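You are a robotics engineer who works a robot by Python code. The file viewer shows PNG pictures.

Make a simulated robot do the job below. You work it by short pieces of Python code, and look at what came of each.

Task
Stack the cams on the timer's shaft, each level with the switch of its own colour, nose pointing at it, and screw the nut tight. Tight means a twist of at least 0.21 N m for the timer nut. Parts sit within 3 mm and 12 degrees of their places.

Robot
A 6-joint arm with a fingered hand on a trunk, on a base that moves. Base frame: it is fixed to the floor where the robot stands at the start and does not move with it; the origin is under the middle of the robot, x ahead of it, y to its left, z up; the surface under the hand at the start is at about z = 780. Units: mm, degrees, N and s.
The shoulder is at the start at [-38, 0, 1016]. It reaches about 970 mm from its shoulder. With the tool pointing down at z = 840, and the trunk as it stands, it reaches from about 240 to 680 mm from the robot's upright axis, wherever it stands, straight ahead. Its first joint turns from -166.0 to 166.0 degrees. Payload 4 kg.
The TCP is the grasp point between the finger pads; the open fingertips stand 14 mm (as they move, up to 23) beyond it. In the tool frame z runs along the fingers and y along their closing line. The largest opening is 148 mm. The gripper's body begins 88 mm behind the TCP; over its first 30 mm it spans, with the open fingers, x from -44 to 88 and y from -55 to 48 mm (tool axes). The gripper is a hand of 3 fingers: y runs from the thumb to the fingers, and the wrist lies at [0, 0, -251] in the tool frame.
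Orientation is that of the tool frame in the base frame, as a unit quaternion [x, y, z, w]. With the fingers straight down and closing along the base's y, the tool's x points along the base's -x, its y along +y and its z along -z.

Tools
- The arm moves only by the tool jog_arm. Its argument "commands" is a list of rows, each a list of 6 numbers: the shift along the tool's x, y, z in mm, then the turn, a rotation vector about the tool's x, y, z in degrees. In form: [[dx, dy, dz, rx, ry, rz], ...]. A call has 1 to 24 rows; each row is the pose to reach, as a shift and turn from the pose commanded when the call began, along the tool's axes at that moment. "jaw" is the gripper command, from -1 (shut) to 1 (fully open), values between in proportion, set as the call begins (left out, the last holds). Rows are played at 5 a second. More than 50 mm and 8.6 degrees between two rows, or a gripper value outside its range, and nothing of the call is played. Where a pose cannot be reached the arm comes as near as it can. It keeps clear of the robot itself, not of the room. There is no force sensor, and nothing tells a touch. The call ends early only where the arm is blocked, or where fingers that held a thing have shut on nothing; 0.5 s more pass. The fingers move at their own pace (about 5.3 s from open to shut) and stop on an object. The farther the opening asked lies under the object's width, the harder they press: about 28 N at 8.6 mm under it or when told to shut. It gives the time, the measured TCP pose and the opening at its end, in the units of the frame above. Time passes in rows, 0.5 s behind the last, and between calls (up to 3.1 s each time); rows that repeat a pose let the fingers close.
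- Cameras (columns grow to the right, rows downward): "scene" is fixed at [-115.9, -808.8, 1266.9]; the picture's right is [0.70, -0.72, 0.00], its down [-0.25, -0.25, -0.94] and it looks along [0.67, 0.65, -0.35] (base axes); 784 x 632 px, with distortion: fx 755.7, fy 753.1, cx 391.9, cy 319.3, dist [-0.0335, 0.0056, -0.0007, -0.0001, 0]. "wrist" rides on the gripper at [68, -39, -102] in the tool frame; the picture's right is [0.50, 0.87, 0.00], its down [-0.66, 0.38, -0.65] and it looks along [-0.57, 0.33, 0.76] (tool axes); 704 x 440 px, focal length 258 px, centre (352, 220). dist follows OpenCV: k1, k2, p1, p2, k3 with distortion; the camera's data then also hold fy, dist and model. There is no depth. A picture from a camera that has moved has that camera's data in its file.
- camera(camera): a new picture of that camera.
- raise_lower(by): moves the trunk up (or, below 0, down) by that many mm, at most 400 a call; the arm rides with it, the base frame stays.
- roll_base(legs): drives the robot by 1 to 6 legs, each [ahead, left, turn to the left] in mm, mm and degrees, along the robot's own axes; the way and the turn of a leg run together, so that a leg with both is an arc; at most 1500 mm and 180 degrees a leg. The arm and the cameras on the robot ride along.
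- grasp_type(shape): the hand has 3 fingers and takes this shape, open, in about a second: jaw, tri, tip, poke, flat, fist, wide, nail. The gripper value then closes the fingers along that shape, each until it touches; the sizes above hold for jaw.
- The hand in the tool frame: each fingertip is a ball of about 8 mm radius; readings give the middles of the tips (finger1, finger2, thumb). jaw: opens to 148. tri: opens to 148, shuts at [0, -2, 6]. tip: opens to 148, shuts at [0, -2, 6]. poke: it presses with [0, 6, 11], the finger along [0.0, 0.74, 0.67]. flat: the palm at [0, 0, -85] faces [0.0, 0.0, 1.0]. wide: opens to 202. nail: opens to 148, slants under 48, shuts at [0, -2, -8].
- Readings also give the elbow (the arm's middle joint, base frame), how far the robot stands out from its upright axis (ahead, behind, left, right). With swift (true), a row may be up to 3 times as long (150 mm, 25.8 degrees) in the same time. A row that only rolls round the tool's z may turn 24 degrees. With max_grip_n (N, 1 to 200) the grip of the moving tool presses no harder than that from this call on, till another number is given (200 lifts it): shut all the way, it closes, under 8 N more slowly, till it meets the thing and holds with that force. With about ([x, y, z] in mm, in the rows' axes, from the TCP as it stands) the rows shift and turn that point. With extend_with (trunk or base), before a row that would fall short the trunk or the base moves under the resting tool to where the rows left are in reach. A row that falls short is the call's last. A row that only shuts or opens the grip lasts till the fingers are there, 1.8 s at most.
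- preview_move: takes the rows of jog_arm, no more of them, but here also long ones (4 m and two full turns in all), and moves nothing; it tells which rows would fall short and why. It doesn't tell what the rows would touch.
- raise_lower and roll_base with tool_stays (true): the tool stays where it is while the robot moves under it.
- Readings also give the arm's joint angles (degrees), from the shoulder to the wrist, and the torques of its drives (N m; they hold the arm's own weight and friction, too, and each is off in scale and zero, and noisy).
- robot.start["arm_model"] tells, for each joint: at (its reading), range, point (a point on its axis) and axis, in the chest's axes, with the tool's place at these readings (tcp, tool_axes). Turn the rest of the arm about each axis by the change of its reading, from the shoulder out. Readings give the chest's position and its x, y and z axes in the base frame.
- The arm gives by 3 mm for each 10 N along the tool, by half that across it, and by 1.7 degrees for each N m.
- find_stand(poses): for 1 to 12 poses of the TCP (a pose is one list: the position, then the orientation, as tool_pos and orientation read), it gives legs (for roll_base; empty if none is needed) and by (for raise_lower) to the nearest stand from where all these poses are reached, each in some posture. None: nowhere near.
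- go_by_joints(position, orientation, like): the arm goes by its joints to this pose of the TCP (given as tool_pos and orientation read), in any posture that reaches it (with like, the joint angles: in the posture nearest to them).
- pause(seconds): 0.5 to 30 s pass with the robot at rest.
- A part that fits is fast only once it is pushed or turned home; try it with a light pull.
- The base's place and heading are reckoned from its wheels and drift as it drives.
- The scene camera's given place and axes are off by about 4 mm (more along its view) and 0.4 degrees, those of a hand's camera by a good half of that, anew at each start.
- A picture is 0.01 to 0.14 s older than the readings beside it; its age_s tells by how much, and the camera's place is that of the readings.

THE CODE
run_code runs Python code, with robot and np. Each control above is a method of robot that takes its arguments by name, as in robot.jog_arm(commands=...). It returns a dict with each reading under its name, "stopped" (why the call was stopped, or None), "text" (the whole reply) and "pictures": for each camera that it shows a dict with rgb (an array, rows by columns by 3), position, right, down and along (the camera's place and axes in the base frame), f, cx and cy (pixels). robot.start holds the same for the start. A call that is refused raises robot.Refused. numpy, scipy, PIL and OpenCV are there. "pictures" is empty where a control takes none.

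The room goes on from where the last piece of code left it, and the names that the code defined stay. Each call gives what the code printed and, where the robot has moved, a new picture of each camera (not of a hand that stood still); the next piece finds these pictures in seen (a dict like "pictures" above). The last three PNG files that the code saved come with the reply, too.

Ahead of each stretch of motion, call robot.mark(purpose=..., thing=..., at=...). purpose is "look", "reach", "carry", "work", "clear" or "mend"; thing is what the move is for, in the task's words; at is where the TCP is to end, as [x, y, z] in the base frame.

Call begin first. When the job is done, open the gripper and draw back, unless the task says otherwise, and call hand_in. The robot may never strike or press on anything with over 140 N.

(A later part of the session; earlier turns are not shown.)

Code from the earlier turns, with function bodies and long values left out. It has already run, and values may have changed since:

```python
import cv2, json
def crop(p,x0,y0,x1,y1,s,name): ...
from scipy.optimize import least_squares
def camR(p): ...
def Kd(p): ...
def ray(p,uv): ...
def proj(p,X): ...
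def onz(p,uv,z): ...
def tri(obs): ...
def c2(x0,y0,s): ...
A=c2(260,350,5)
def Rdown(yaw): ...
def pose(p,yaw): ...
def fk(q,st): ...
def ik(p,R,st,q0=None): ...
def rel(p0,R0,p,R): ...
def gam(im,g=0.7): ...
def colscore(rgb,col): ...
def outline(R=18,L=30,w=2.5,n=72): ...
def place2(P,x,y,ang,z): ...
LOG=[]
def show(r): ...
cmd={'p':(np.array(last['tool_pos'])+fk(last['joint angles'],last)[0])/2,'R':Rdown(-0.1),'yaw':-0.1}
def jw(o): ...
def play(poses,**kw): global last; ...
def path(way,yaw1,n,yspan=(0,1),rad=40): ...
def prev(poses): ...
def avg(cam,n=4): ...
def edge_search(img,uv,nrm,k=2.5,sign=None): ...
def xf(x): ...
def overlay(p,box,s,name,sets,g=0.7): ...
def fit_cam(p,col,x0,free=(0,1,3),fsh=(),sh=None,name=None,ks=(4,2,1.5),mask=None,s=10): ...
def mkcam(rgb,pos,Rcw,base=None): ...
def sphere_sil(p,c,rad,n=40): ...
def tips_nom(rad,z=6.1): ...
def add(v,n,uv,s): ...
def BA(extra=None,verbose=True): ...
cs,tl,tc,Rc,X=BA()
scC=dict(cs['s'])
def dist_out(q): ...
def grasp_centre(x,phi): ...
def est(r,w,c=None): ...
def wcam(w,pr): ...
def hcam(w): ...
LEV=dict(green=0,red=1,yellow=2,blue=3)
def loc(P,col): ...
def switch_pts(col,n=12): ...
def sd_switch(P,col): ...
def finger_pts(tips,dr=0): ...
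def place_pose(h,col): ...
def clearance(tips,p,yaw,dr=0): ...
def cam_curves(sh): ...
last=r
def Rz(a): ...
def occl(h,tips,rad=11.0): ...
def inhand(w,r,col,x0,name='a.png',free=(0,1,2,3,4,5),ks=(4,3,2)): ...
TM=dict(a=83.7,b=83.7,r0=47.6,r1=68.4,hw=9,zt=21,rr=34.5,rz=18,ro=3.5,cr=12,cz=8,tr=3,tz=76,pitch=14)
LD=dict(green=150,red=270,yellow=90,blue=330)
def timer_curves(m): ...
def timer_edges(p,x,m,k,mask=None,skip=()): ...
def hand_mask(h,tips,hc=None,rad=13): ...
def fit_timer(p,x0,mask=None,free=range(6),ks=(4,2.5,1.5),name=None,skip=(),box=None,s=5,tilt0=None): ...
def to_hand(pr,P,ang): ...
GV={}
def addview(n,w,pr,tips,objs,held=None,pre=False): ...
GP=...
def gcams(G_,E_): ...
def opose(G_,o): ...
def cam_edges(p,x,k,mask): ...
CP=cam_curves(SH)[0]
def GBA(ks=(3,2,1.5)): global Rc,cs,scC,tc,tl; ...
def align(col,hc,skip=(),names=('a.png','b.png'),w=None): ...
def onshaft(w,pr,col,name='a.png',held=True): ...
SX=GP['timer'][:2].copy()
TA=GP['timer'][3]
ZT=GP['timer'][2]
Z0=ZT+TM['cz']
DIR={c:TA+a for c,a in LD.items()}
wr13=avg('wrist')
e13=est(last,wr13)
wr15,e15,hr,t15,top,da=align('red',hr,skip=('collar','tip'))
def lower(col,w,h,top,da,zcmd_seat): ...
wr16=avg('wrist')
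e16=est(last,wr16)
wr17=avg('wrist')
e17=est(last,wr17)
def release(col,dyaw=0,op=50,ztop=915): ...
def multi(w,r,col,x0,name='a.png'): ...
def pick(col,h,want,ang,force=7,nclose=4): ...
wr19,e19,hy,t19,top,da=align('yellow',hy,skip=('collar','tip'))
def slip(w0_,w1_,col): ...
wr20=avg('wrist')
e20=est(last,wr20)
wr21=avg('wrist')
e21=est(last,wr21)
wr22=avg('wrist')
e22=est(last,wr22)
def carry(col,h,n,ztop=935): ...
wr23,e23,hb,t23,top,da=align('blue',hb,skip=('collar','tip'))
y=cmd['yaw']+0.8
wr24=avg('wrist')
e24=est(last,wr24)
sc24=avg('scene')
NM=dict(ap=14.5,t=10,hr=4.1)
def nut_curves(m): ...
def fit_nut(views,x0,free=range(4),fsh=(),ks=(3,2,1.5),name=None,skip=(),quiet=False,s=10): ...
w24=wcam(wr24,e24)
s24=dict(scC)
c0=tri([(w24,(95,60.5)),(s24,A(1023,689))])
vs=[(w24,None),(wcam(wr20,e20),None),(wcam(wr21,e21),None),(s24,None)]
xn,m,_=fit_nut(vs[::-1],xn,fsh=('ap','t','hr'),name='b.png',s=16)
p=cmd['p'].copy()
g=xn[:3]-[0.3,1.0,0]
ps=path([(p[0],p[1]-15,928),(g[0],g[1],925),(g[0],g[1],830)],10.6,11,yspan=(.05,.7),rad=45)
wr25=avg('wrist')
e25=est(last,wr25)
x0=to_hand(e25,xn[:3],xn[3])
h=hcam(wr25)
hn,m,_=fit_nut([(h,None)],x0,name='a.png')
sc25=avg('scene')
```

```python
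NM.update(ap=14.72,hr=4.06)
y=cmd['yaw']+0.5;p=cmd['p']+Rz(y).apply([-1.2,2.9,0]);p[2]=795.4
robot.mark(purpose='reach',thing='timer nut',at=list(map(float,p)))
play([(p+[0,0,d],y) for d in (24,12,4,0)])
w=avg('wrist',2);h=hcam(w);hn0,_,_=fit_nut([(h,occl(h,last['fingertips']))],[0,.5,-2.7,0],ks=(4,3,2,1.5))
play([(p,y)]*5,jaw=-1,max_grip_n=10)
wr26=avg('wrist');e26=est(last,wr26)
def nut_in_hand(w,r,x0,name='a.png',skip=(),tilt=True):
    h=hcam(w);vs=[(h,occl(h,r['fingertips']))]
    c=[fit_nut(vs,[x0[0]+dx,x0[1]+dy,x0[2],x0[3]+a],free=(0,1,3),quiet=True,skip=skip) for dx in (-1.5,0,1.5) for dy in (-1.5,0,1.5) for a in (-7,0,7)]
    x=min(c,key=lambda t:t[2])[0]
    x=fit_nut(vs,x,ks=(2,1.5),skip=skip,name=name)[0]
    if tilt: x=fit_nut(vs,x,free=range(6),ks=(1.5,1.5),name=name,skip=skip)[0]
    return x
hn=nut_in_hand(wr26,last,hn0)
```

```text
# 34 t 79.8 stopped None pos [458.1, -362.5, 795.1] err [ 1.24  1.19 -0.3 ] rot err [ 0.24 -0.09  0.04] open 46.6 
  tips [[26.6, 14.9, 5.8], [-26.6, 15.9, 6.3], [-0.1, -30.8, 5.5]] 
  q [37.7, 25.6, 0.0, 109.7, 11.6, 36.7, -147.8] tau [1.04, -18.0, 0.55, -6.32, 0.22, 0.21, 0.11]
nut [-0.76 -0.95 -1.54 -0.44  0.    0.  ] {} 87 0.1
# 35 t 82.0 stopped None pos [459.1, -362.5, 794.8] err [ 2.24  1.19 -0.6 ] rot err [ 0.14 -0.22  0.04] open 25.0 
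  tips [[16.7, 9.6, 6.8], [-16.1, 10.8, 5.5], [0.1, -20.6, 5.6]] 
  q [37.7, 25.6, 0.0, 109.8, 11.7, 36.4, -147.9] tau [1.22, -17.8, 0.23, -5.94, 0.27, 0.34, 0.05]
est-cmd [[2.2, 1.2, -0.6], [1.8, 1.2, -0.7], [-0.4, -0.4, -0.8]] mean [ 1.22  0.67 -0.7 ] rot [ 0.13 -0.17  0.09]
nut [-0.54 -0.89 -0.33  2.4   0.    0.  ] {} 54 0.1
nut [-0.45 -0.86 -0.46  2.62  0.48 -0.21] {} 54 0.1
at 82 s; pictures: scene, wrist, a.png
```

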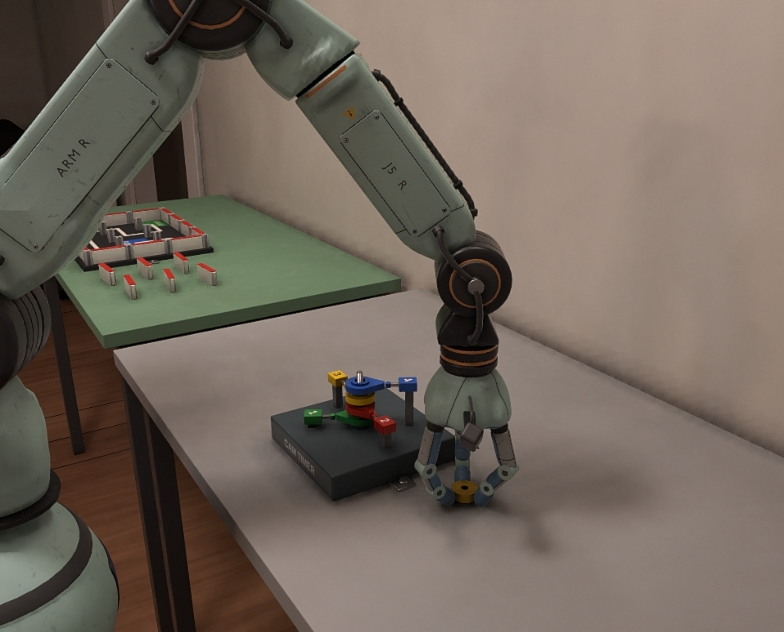

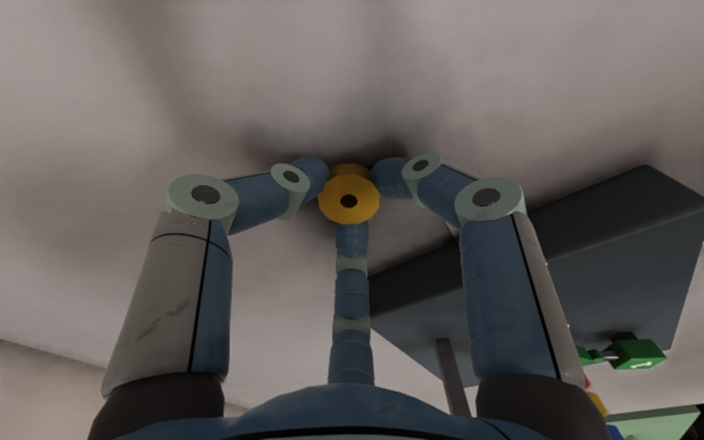

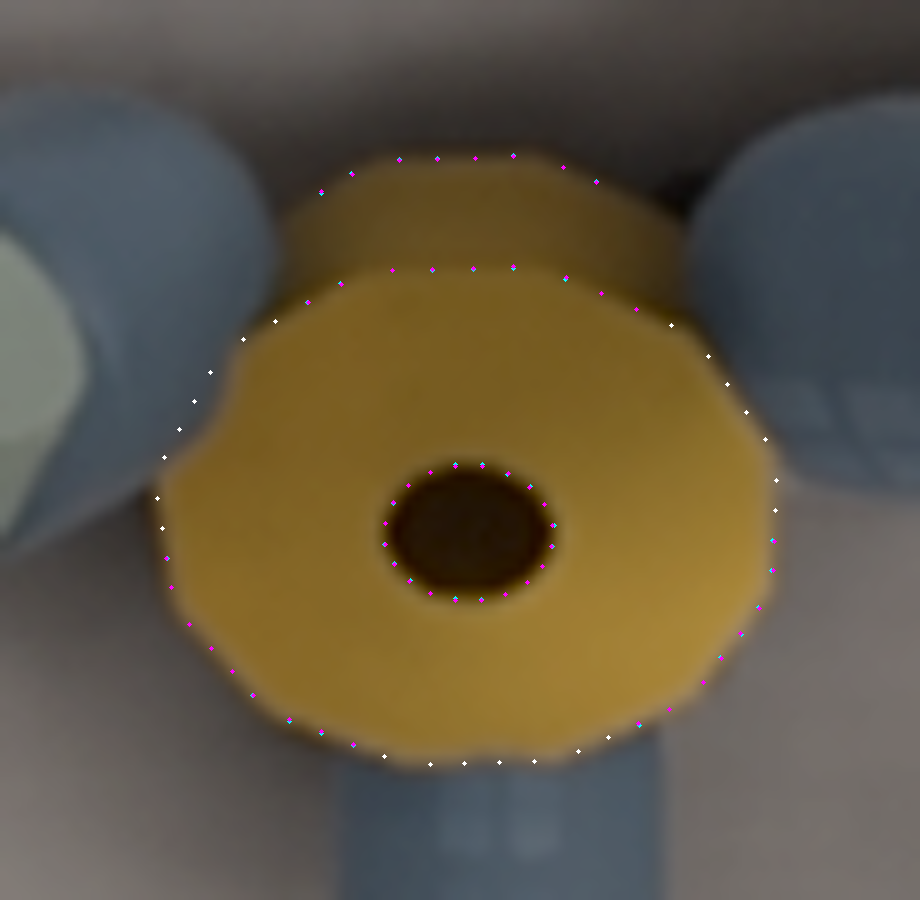

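```python
yy=50.0;pp=np.r_[SX,ZT+76+14]-Rz(yy).apply(hn[:3]);p=cmd['p'].copy();tgt=pp+[-.3,-.6,8]
ps=path([[p[0],p[1],925],(tgt[0],tgt[1],935),tgt],yy,15,yspan=(.1,.9),rad=45)
prev(ps)
robot.mark(purpose='carry',thing='timer nut',at=list(map(float,pp)))
play(ps)
def timer_in_hand(w,pr,name=None,skip=('collar','tip')):
    h=hcam(w);tilt=(pr[1]*Rdown(0).inv()).inv().apply([0,0,1]);tilt=np.degrees([-tilt[1],tilt[0]])
    x0=[*to_hand(pr,[*SX,ZT],TA),*tilt];m0=occl(h,last['fingertips'],13)
    pts_=np.concatenate([xf(np.r_[to_hand(pr,[*SX,Z0+14.1*(LEV[c]+1)],DIR[c]),0,0]).apply(CP)+to_hand(pr,[*SX,Z0+14.1*(LEV[c]+1)],0)[:3] for c in LEV]+[nut_curves(NM)[0]])
    hull=cv2.convexHull(proj(h,pts_).astype(np.float32))
    m=lambda X_,uv,lab:m0(X_,uv,lab)&np.array([cv2.pointPolygonTest(hull,(float(a),float(b)),True)<-3 for a,b in uv])
    t=fit_timer(h,x0,m,free=range(4),ks=(4,2.5),skip=skip)
    return fit_timer(h,t,m,ks=(2,1.5),skip=skip,name=name,tilt0=tilt,s=4)
def nut_state(hn,names=('a.png','b.png'),skip=(),tilt=True):
    w=avg('wrist',3);pr=est(last,w);t=timer_in_hand(w,pr,names[1]);hn=nut_in_hand(w,last,hn,names[0],skip,tilt)
    top=Rz(TA).apply(xf(t).inv().apply(hn[:3]-t[:3]));ax=Rz(TA).apply((xf(t).inv()*xf(hn)).apply([0,0,1]))
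    tcp=Rz(TA).apply(xf(t).inv().apply(-t[:3]))+[*SX,ZT]
    print('NUT top rel shaft',top,'tilt',np.degrees(ax[:2]),'TCP by picture - cmd',tcp-cmd['p'])
    return w,pr,t,hn,top
wr27,e27,t27,hn,top=nut_state(hn)
sc27=avg('scene');s=dict(scC);s['rgb']=sc27['rgb']
Q=xf(np.r_[0,0,0,hn[3]+cmd['yaw'],0,0]).apply(nut_curves(NM)[0])+top+[*SX,ZT]
overlay(s,[325,335,400,410],14,'c.png',[(proj(s,Q),(255,0,255)),(proj(s,[*SX,ZT+76]),(0,255,255))])
```

```text
max step 22.2 3.7
every row is in reach
fingertips at the last pose, as now bent (base frame): [[435.0, -208.0, 903.0], [456.0, -182.0, 904.0], [470.0, -215.0, 903.0]]
# 36 t 85.4 stopped None pos [453.7, -201.9, 909.1] err [ 0.11  0.3  -0.59] rot err [0.01 0.26 0.05] open 25.0 
  tips [[16.7, 9.6, 6.8], [-15.5, 8.3, 5.4], [0.1, -20.6, 5.6]] 
  q [19.8, 2.8, 0.0, 120.7, 5.0, 46.5, -163.0] tau [0.66, -12.98, 0.55, -6.94, 0.34, 0.32, -0.01]
est-cmd [[0.1, 0.3, -0.6], [0.2, 0.2, -1.1], [-0.7, -0.6, -1.3]] mean [-0.12 -0.03 -1.01] rot [0.01 0.2  0.06]
timer pose [  1.04   0.4  -97.67 -63.93  -0.16  -0.12] n 69 med 0.11
timer pose [  0.99   0.38 -97.71 -63.94  -0.19  -0.06] n 68 med 0.08
nut [-0.14 -0.98 -1.05  2.03  0.    0.  ] {} 48 0.15
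nut [ 0.17 -0.82 -1.52  1.97  0.71 -0.6 ] {} 46 0.12
NUT top rel shaft [ 0.71 -1.53 96.18] tilt [ 0.34 -1.  ] TCP by picture - cmd [ 0.64 -1.43 -0.75]
at 85 s; pictures: scene, wrist, b.png, a.png, c.png
```

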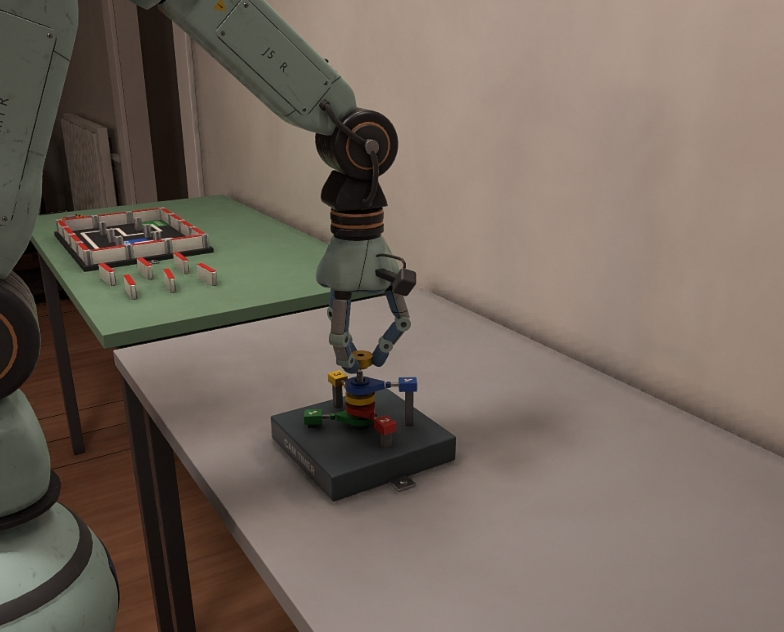

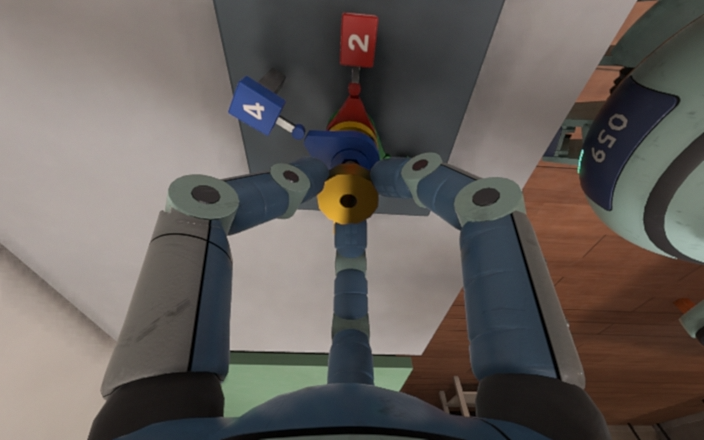

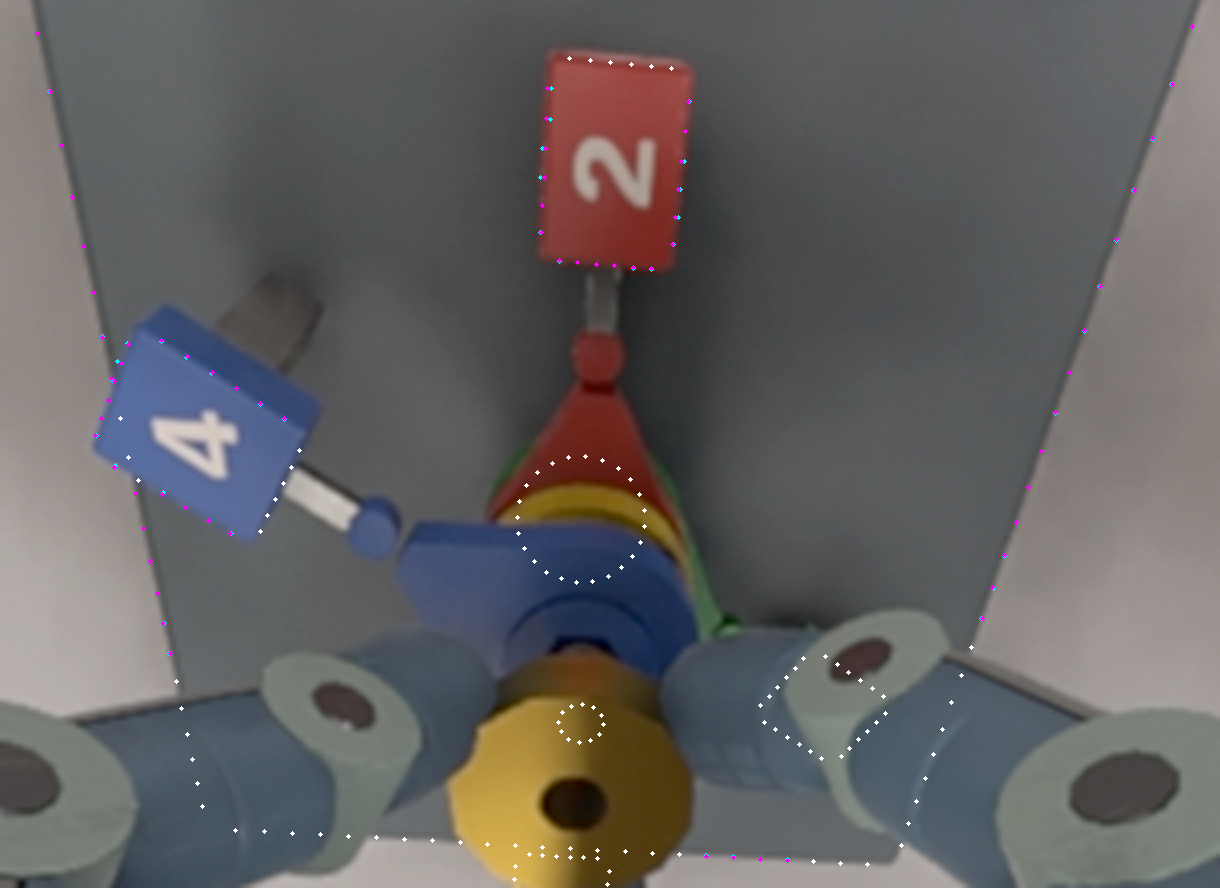

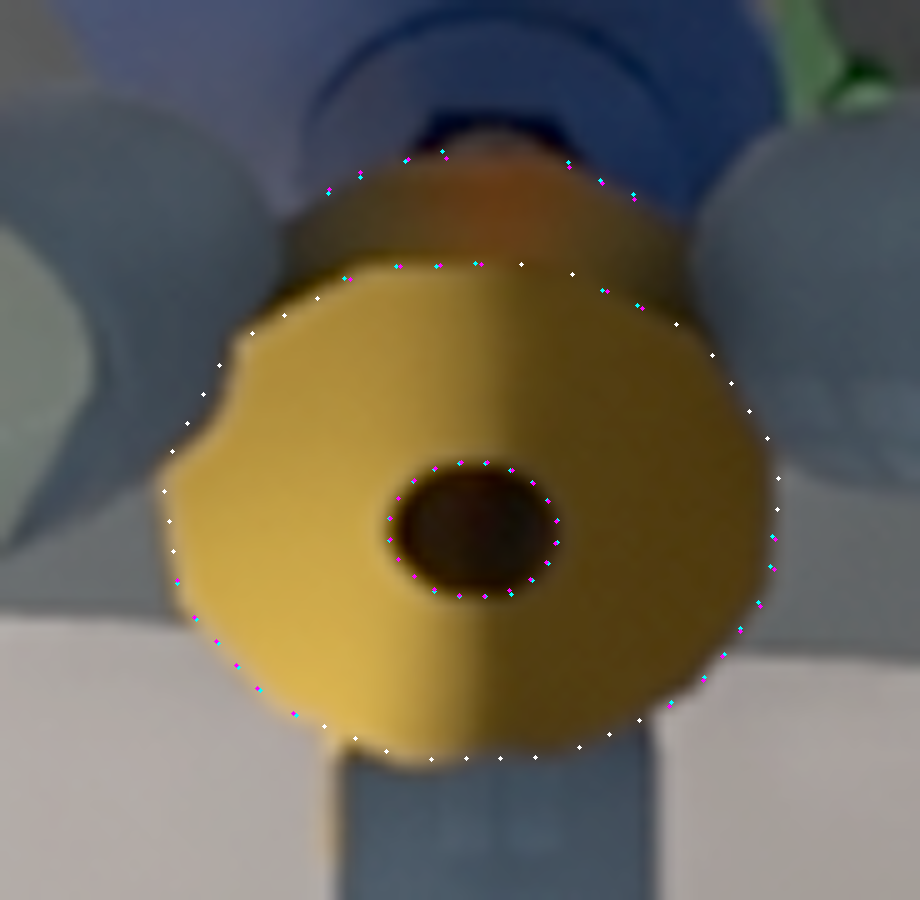

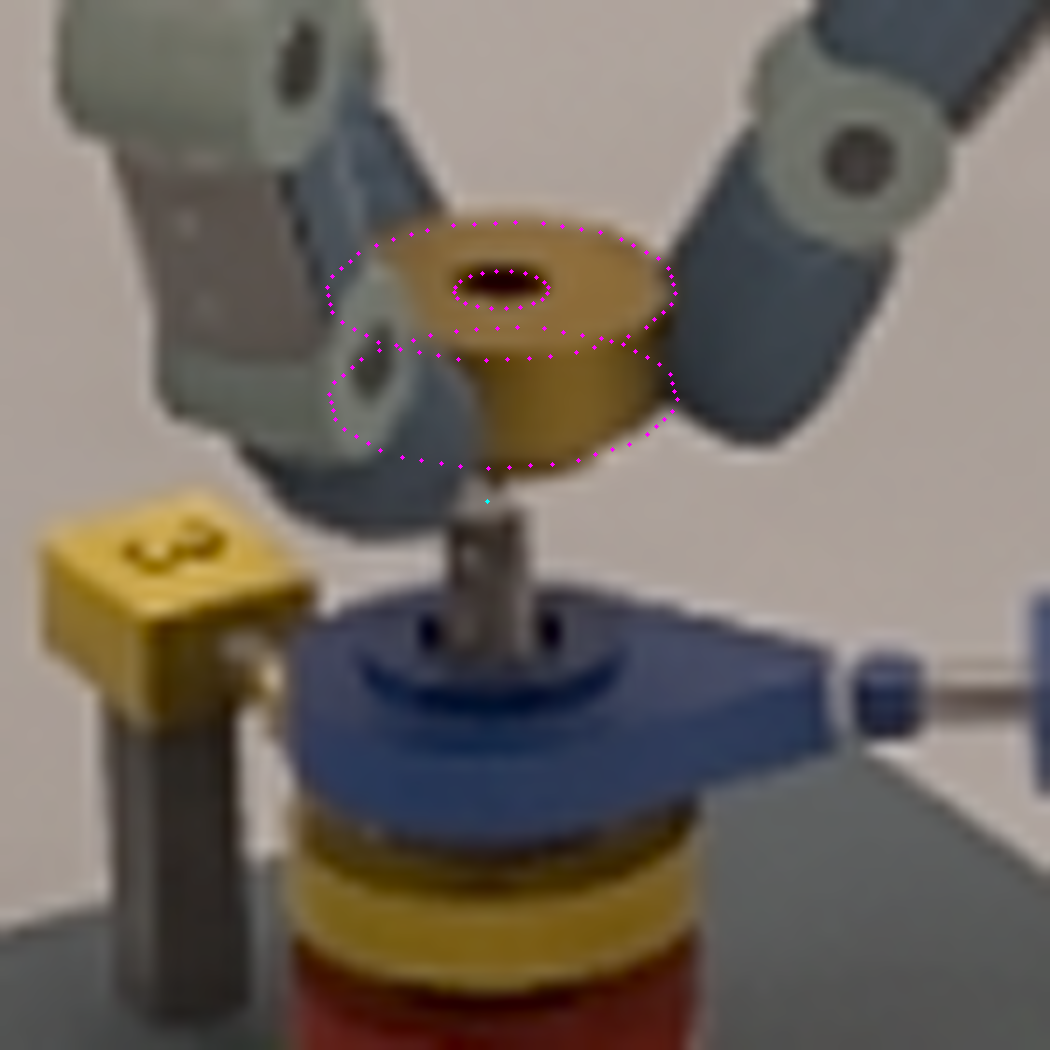

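```python
for n,w,e,i,hc in [('w15',wr15,e15,16,hr),('w16',wr16,e16,17,hr),('w17',wr17,e17,18,hr),('w19',wr19,e19,23,hy),('w20',wr20,e20,24,hy),('w21',wr21,e21,25,hy),('w23',wr23,e23,30,hb),('w24',wr24,e24,31,hb),('w27',wr27,e27,36,hb)]:
    addview(n,w,e,LOG[i][1]['fingertips'],['timer'],held=hc);GV[n]['skip']=('collar','tip')
addview('w13',wr13,e13,LOG[13][1]['fingertips'],['red']);addview('w22',wr22,e22,LOG[27][1]['fingertips'],['blue'])
GBA((3,2,1.5))
SX=GP['timer'][:2].copy();TA=GP['timer'][3];ZT=GP['timer'][2];Z0=ZT+TM['cz'];DIR={c:TA+a for c,a in LD.items()}
Rh=(tl['w27'][1]*Rdown(0).inv()).inv();m0=occl(hcam(wr27),last['fingertips'])
s=dict(scC);s['rgb']=sc27['rgb']
ms=occl(dict(position=Rh.apply(s['position']-tl['w27'][0])),last['fingertips'])
xw,m,_=fit_nut([(s,lambda X_,uv,lab:ms(Rh.apply(X_-tl['w27'][0]),uv,lab)),(cs['w27'],lambda X_,uv,lab:m0(Rh.apply(X_-tl['w27'][0]),uv,lab))],[*(np.r_[SX,ZT]+[.6,-2,97]),52],fsh=('ap',),name='a.png',s=14)
print('rel shaft',xw[:3]-[*SX,ZT],'in hand',Rh.apply(xw[:3]-tl['w27'][0]),'tcp-cmd',tl['w27'][0]-cmd['p'])
for n,i in [('w9',8),('w10',9),('w11',10),('w15',16),('w16',17),('w19',23),('w20',24),('w23',30),('w24',31)]: print(n,round(LOG[i][0]['yaw']),tl[n][0]-LOG[i][0]['p'])
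```

```text
s timer 185 0.12;    s green 105 0.16;    s yellow 98 0.07;    s blue 130 0.1;    s red 112 0.1;    w0 timer 145 0.11;    w0 green 100 0.31;    w0 yellow 94 0.23;    w0 blue 63 0.19;    w1 timer 45 0.09;    w1 green 88 0.22;    w1 yellow 93 0.15;    w1 blue 85 0.21;    w2 green 122 0.14;    w2 yellow 116 0.2;    w3 green 125 0.12;    w3 yellow 115 0.18;    w7 yellow 102 0.14;    w9 timer 126 0.1;    w9 red 128 0.23;    w10 timer 97 0.11;    w10 red 134 0.16;    w11 timer 109 0.09;    w11 red 134 0.17;    w12 timer 96 0.14;    w12 red 118 0.24;    w15 timer 104 0.1;    w16 timer 103 0.1;    w17 timer 96 0.17;    w19 timer 77 0.17;    w20 timer 105 0.11;    w21 timer 115 0.19;    w23 timer 79 0.11;    w24 timer 110 0.12;    w27 timer 66 0.1;    w13 red 125 0.15;    w22 blue 111 0.09;
tc [-1.39  1.29  1.92] +- [0.15 0.15 0.58]
rc [-0.24 -0.27 -0.25] +- [0.03 0.03 0.05]
sp [-0.38  0.14 -0.71] +- [0.78 0.68 0.83]
sr [ 0.09  0.06 -0.23] +- [0.02 0.04 0.04]
dr [-0.27 -0.49  0.06] +- [0.54 0.73 0.07]
timer [ 454.1  -201.88  811.44  -13.95] +- [0.12 0.12 0.58 0.05]
zc [792.65] +- [0.6]
green [ 719.76   55.96 -104.41] +- [0.24 0.24 0.22]
yellow [736.12 154.46  56.66] +- [0.29 0.28 0.24]
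blue [ 544.4    69.46 -129.07] +- [0.23 0.23 0.48]
red [ 576.11 -525.14  114.05] +- [0.32 0.3  0.23]
{'a': 84.62, 'b': 84.69, 'r0': 47.19, 'r1': 69.02, 'hw': 8.83, 'zt': 20.11, 'cr': 11.97, 'cz': 6.79, 'tr': 3.1, 'tz': 76.08, 'pitch': 14.06}
{'w0': [-0.02, -0.04, 0.06, -0.04, 0.03, 0.02], 'w1': [-0.46, 0.34, -0.26, 0.02, 0.07, 0.05], 'w2': [-0.19, 0.23, 0.37, -0.0, 0.01, 0.02], 'w3': [0.24, -0.11, -0.07, -0.03, 0.02, -0.02], 'w7': [0.84, 0.01, -0.15, -0.01, 0.0, -0.03], 'w9': [-0.1, 0.43, 0.04, -0.03, 0.05, -0.01], 'w10': [-0.16, -0.37, 0.16, -0.02, 0.03, 0.02], 'w11': [-0.06, 0.25, -0.08, -0.07, 0.01, -0.05], 'w12': [0.17, -0.02, 0.1, -0.02, -0.05, 0.06], 'w15': [-0.11, 0.13, -0.27, 0.03, -0.02, 0.0], 'w16': [0.29, -0.19, -0.2, -0.01, -0.03, 0.0], 'w17': [-0.23, 0.04, 0.15, 0.0, -0.01, -0.04], 'w19': [0.31, -0.05, -0.09, -0.03, -0.01, 0.01], 'w20': [-0.33, -0.32, 0.04, -0.02, 0.01, -0.02], 'w21': [0.24, -0.12, -0.51, 0.01, -0.01, -0.04], 'w23': [-0.06, -0.05, 0.24, -0.01, 0.0, 0.04], 'w24': [-0.24, 0.21, -0.25, -0.01, 0.0, -0.02], 'w27': [0.24, -0.35, 0.19, -0.01, -0.01, 0.01], 'w13': [0.14, -0.47, 0.64, -0.01, -0.01, -0.0], 'w22': [-0.29, 0.3, -0.2, 0.01, 0.01, -0.0]}
nut [ 454.67 -203.92  908.43   52.55    0.      0.  ] {'ap': 14.62} 92 0.14
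rel shaft [ 0.57 -2.04 96.99] in hand [-0.41 -1.61 -0.43] tcp-cmd [ 0.11 -0.37 -0.82]
w9 -165 [ 0.5   1.66 -0.56]
w10 -165 [0.16 0.33 0.18]
w11 -165 [ 0.62  0.64 -0.24]
w15 18 [ 0.86  1.93 -2.16]
w16 17 [-0.2   1.32 -1.14]
w19 -14 [-0.27  0.42  0.36]
w20 -14 [-0.18 -0.01  0.08]
w23 -13 [-0.71  0.36 -0.33]
w24 -12 [-0.08  0.32  0.26]
at 85 s; pictures: a.png
```

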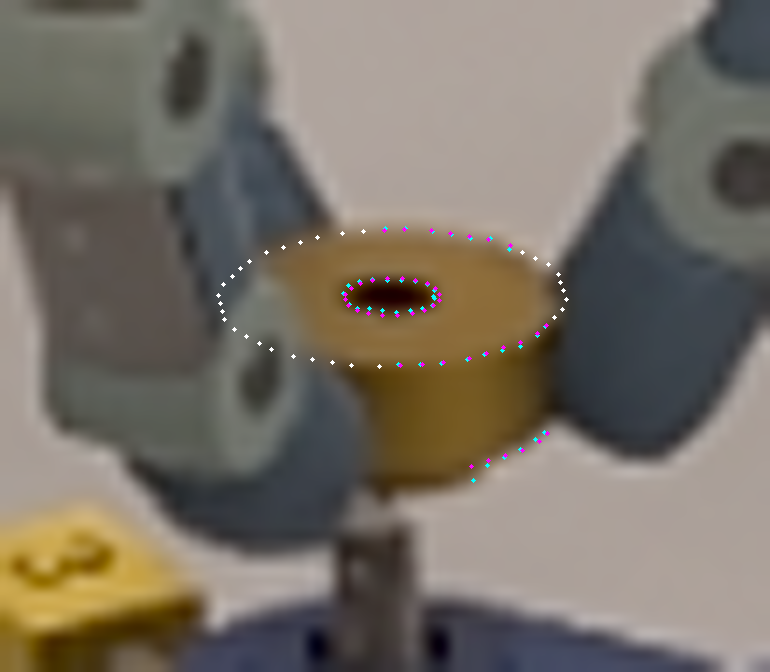

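```python
NM.update(ap=14.62)
AX=SX-[0.05,0.1];nh=np.array([-0.4,-1.5,0]);hn=np.array([-0.4,-1.5,-0.45,2.5,0,0])
def npose(z,yaw,off=None): return (np.r_[AX,z]-Rz(yaw).apply(nh if off is None else off),yaw)
play([npose(z,50) for z in (907,904,902,900.5,899.4)])
wr28,e28,t28,hn,top=nut_state(hn)
sc28=avg('scene');crop(gam(sc28['rgb']),325,335,400,410,14,'c.png')
```

```text
# 37 t 86.7 stopped None pos [453.4, -199.8, 899.8] err [0.24 0.91 0.4 ] rot err [0.01 0.26 0.05] open 25.0 
  tips [[16.6, 9.8, 5.4], [-15.5, 8.3, 5.4], [0.1, -20.6, 5.6]] 
  q [19.4, 3.6, 0.0, 121.5, 5.1, 44.8, -162.8] tau [0.23, -13.24, 0.13, -7.1, 0.23, 0.28, 0.04]
est-cmd [[0.2, 0.9, 0.4], [0.7, 0.9, -0.3], [-0.2, -0.8, 0.1]] mean [0.24 0.33 0.05] rot [0.01 0.24 0.03]
timer pose [ -0.45  -1.89 -87.48 -63.99  -0.19  -0.14] n 67 med 0.11
timer pose [ -0.46  -1.92 -87.48 -64.01  -0.2   -0.12] n 68 med 0.09
nut [-0.65 -1.77 -0.03  2.49  0.    0.  ] {} 51 0.11
nut [-0.57 -1.71 -0.19  2.23 -0.32 -0.64] {} 50 0.1
NUT top rel shaft [ 0.12 -0.01 87.29] tilt [-0.43 -0.32] TCP by picture - cmd [ 0.12  0.35 -0.47]
at 87 s; pictures: scene, wrist, b.png, a.png, c.png
```

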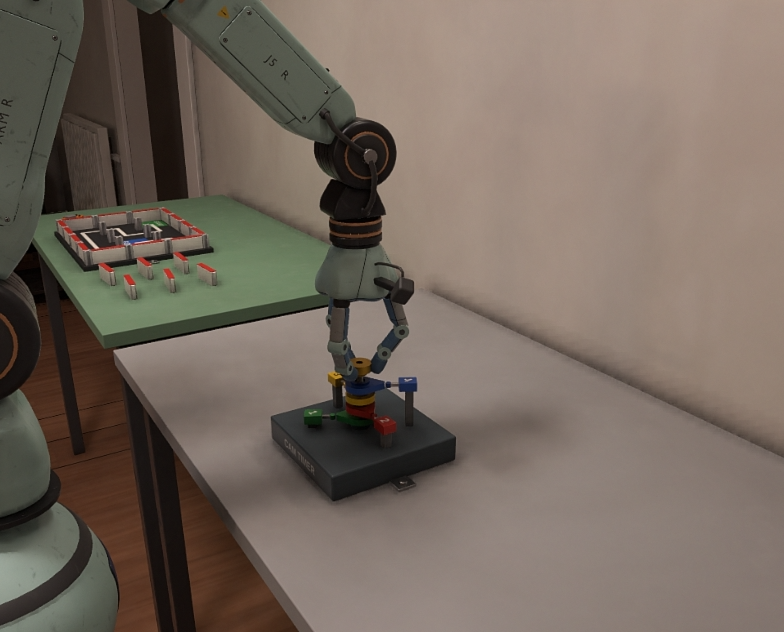

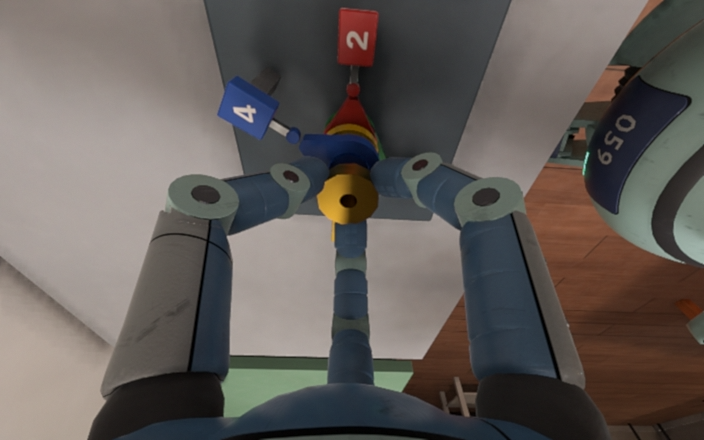

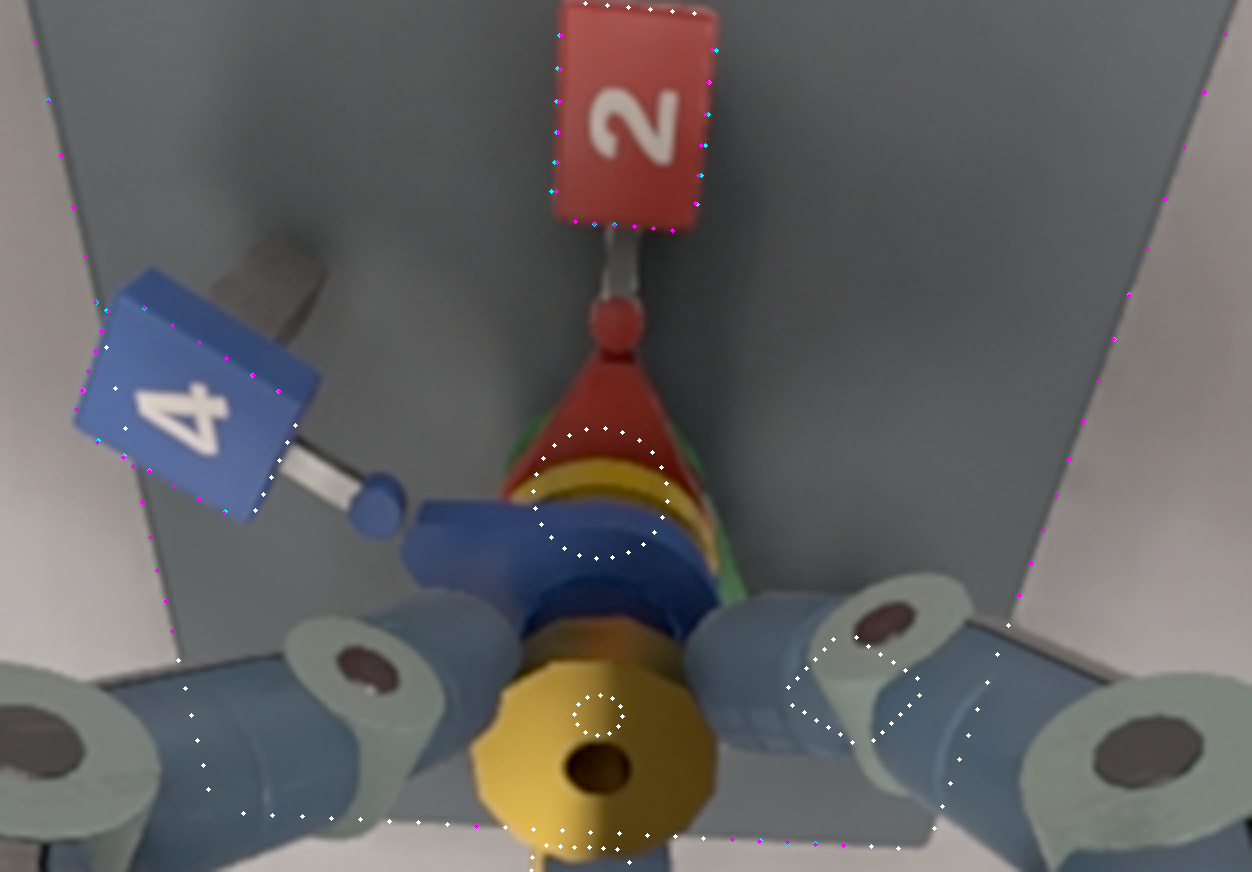

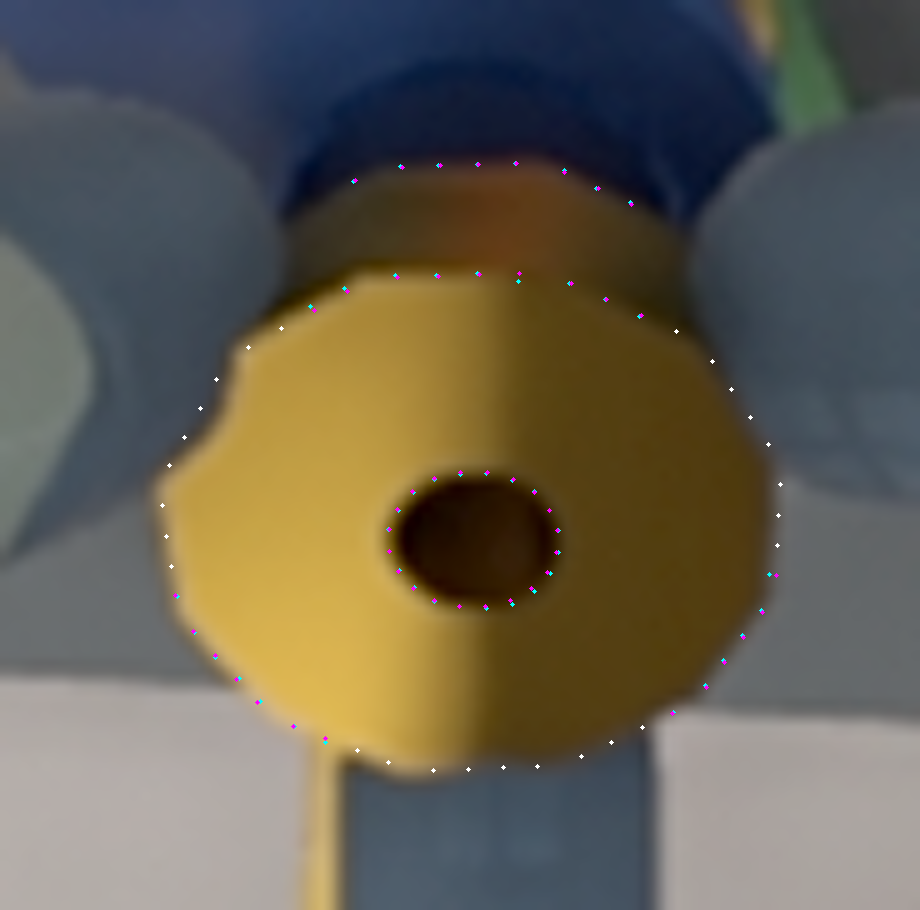

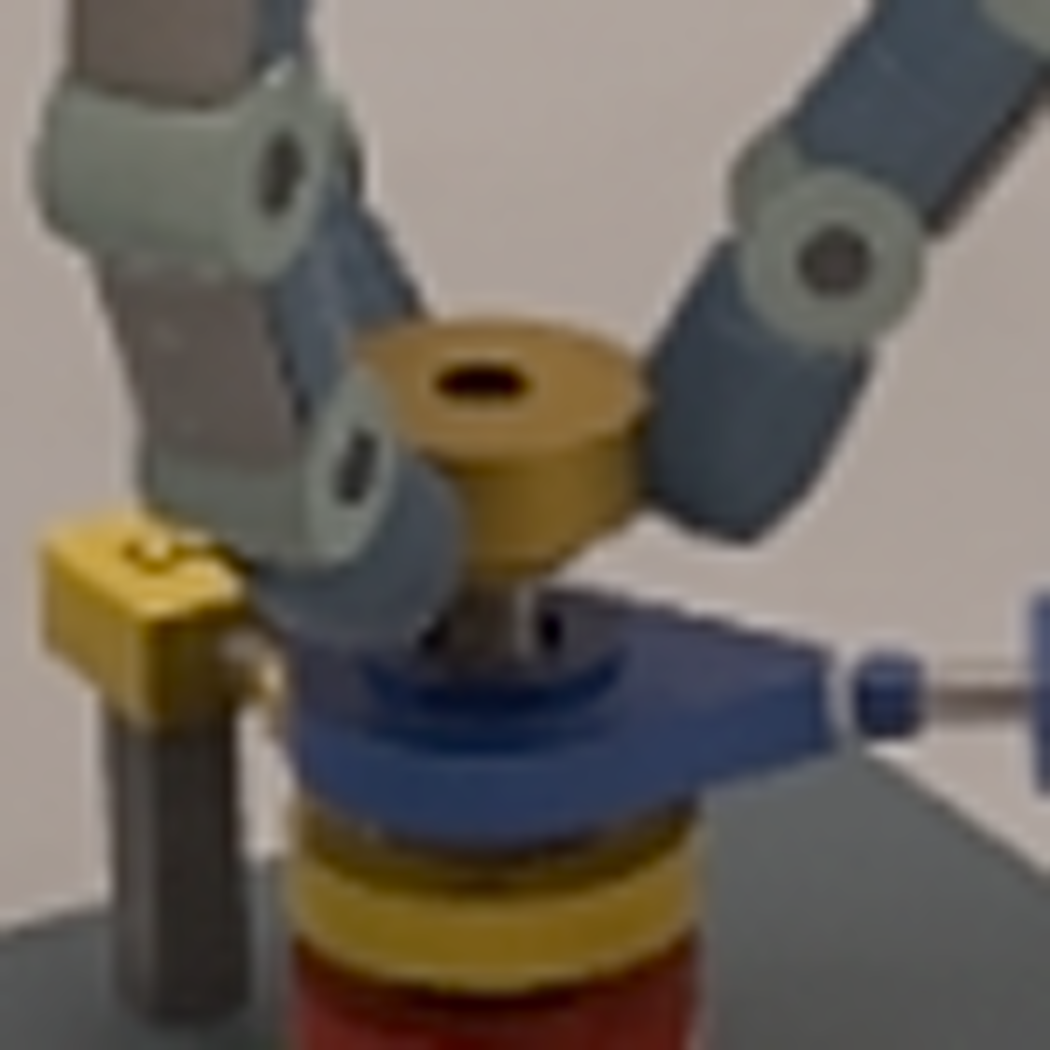

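```python
nh=np.array([-0.5,-1.65,0])
robot.mark(purpose='work',thing='timer nut',at=list(map(float,npose(896.9,50)[0])))
play([npose(z,50) for z in (898,896.9)])
wr29,e29,t29,hn,top=nut_state(hn,names=('a.png',None))
sc29=avg('scene');crop(gam(sc29['rgb']),325,335,400,410,14,'c.png')
```

```text
# 38 t 87.4 stopped None pos [453.1, -200.2, 895.8] err [-0.01  0.33 -1.1 ] rot err [0.01 0.26 0.05] open 24.6 
  tips [[17.0, 8.6, 4.9], [-15.5, 8.3, 5.4], [0.1, -20.6, 5.6]] 
  q [19.4, 3.9, 0.0, 121.6, 5.1, 44.4, -162.8] tau [-0.12, -13.05, 0.24, -7.65, 0.23, 0.16, 0.01]
est-cmd [[-0.0, 0.3, -1.1], [0.9, 0.3, -0.4], [-1.2, -0.1, -1.2]] mean [-0.12  0.19 -0.88] rot [-0.01  0.2   0.06]
timer pose [ -0.35  -1.93 -84.99 -64.02  -0.15  -0.14] n 69 med 0.1
timer pose [ -0.38  -1.98 -85.01 -64.06  -0.23  -0.09] n 67 med 0.09
nut [-0.76 -2.25 -0.04  1.96  0.    0.  ] {} 49 0.11
nut [-0.75 -2.26 -0.03  2.14  1.02  0.06] {} 50 0.12
NUT top rel shaft [ 0.34 -0.58 84.98] tilt [ 1.06 -0.69] TCP by picture - cmd [ 0.07  0.1  -0.44]
at 87 s; pictures: scene, wrist, a.png, c.png
```

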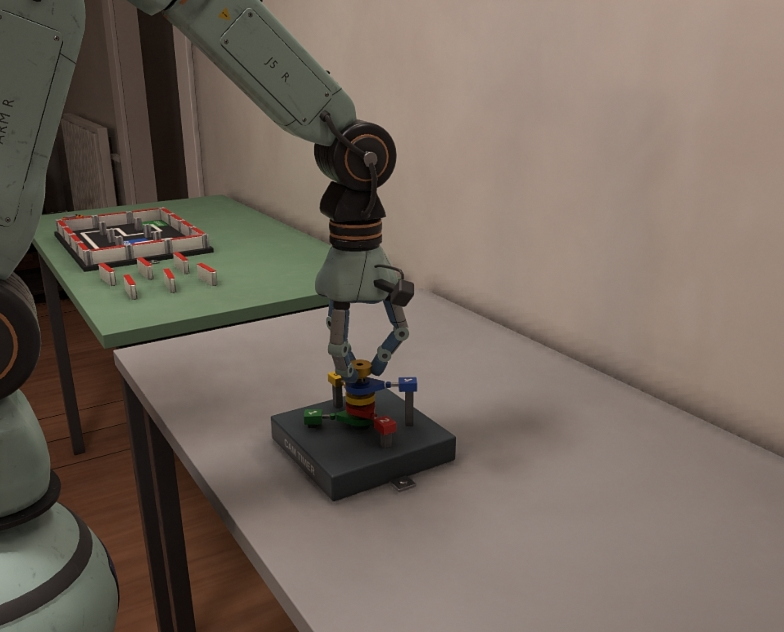

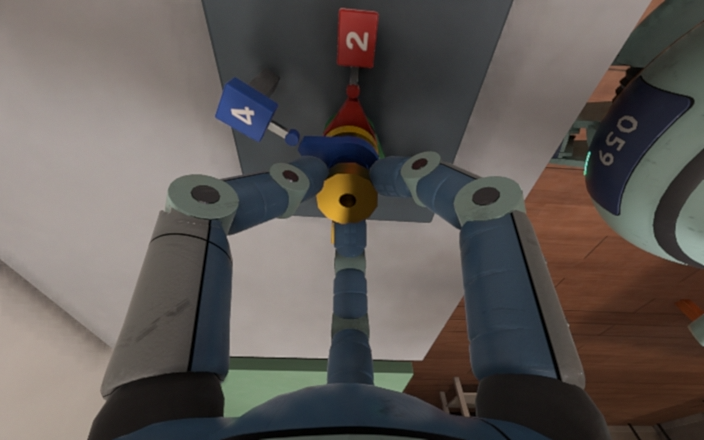

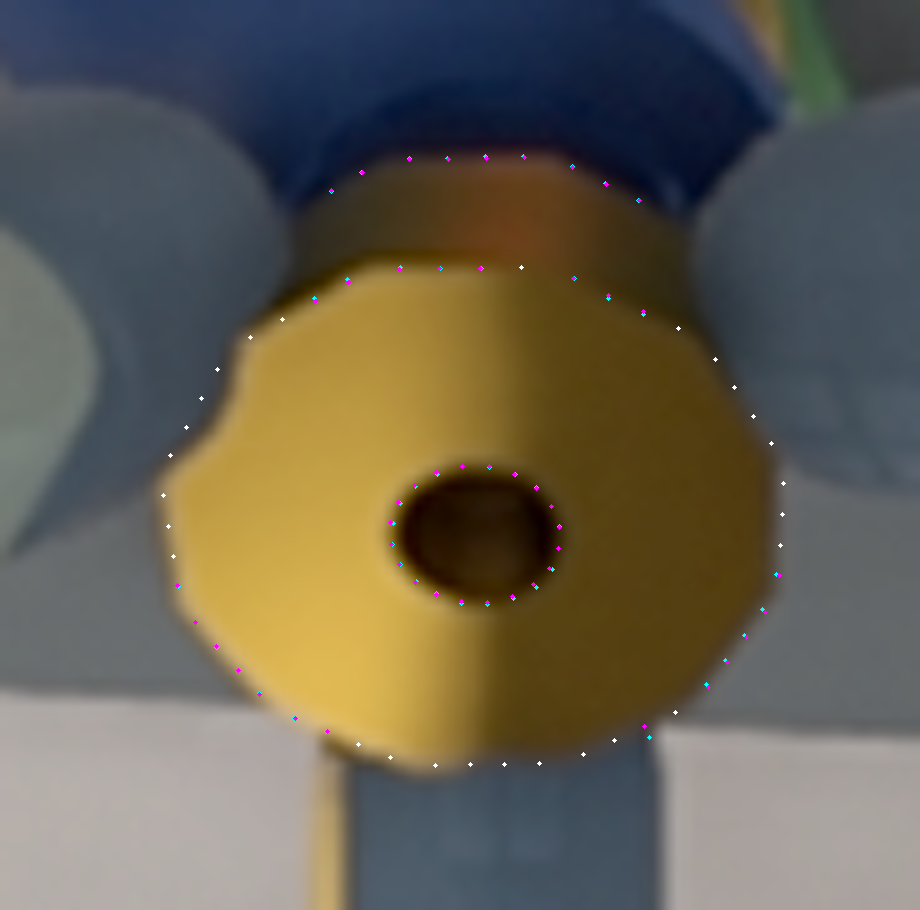

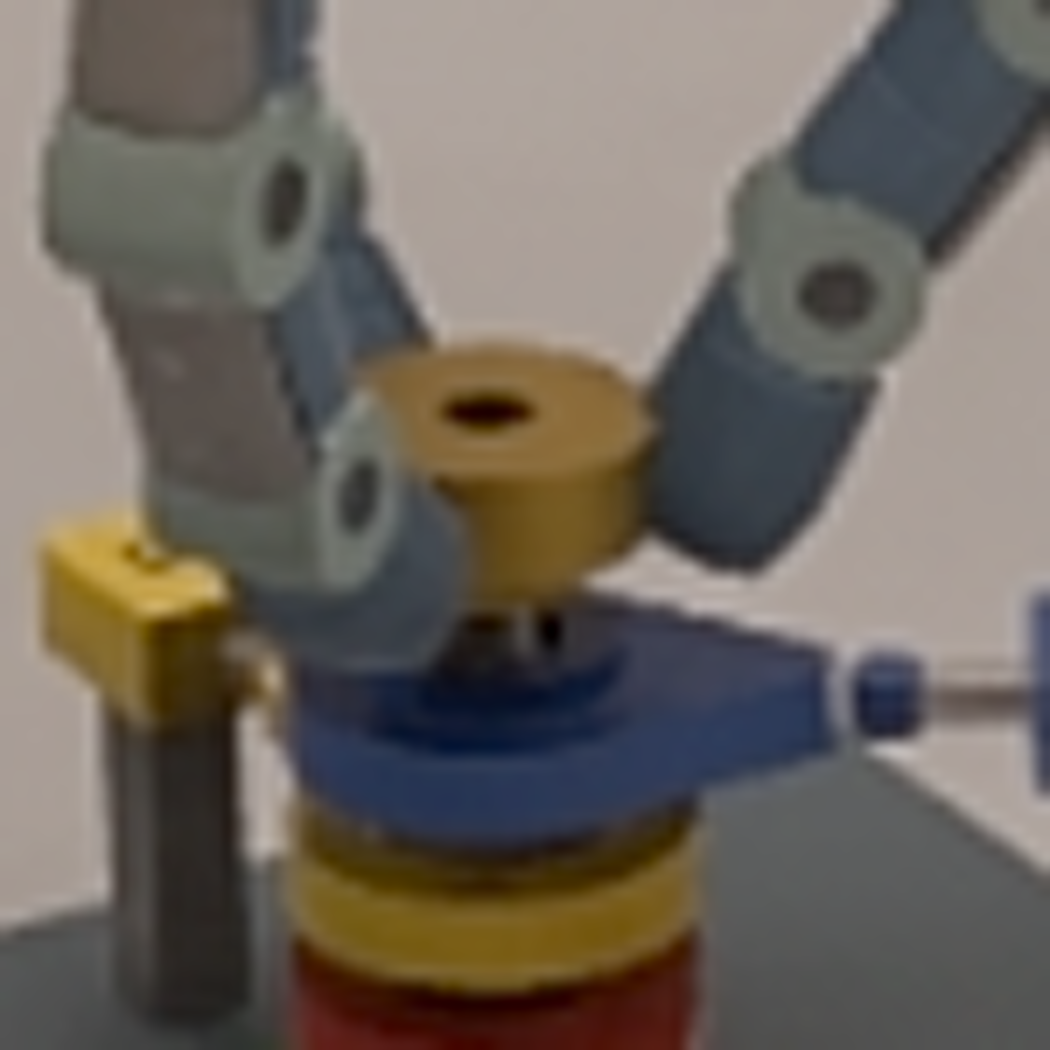

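```python
nh=np.array([-0.6,-1.9,0])
robot.mark(purpose='work',thing='timer nut',at=list(map(float,npose(893.9,50)[0])))
play([npose(z,50) for z in (895.3,893.9)])
wr30,e30,t30,hn,top=nut_state(hn,names=('a.png',None))
sc30=avg('scene');crop(gam(sc30['rgb']),325,335,400,410,14,'c.png')
```

```text
# 39 t 88.0 stopped None pos [454.0, -200.0, 895.6] err [1.02 0.3  1.7 ] rot err [-0.05  0.1   0.05] open 25.1 
  tips [[16.1, 8.5, 5.6], [-15.5, 8.3, 5.4], [0.1, -20.6, 5.6]] 
  q [19.3, 4.0, 0.0, 121.7, 5.1, 44.2, -162.7] tau [-1.31, -12.55, 0.31, -7.09, 0.68, 0.24, 0.04]
est-cmd [[1.0, 0.3, 1.7], [0.8, 0.6, 1.5], [-1.7, -0.7, 1.7]] mean [0.02 0.06 1.64] rot [0.   0.14 0.04]
timer pose [ -0.36  -1.89 -83.72 -64.04  -0.11  -0.09] n 68 med 0.13
timer pose [ -0.39  -1.89 -83.69 -64.06  -0.19  -0.09] n 68 med 0.09
nut [-1.04 -1.92  0.24  2.68  0.    0.  ] {} 52 0.15
nut [-1.03 -1.85  0.17  1.73 -1.56 -0.48] {} 51 0.11
NUT top rel shaft [-0.13 -0.55 83.86] tilt [-1.3   0.58] TCP by picture - cmd [ 0.23 -0.15  1.24]
at 88 s; pictures: scene, wrist, a.png, c.png
```

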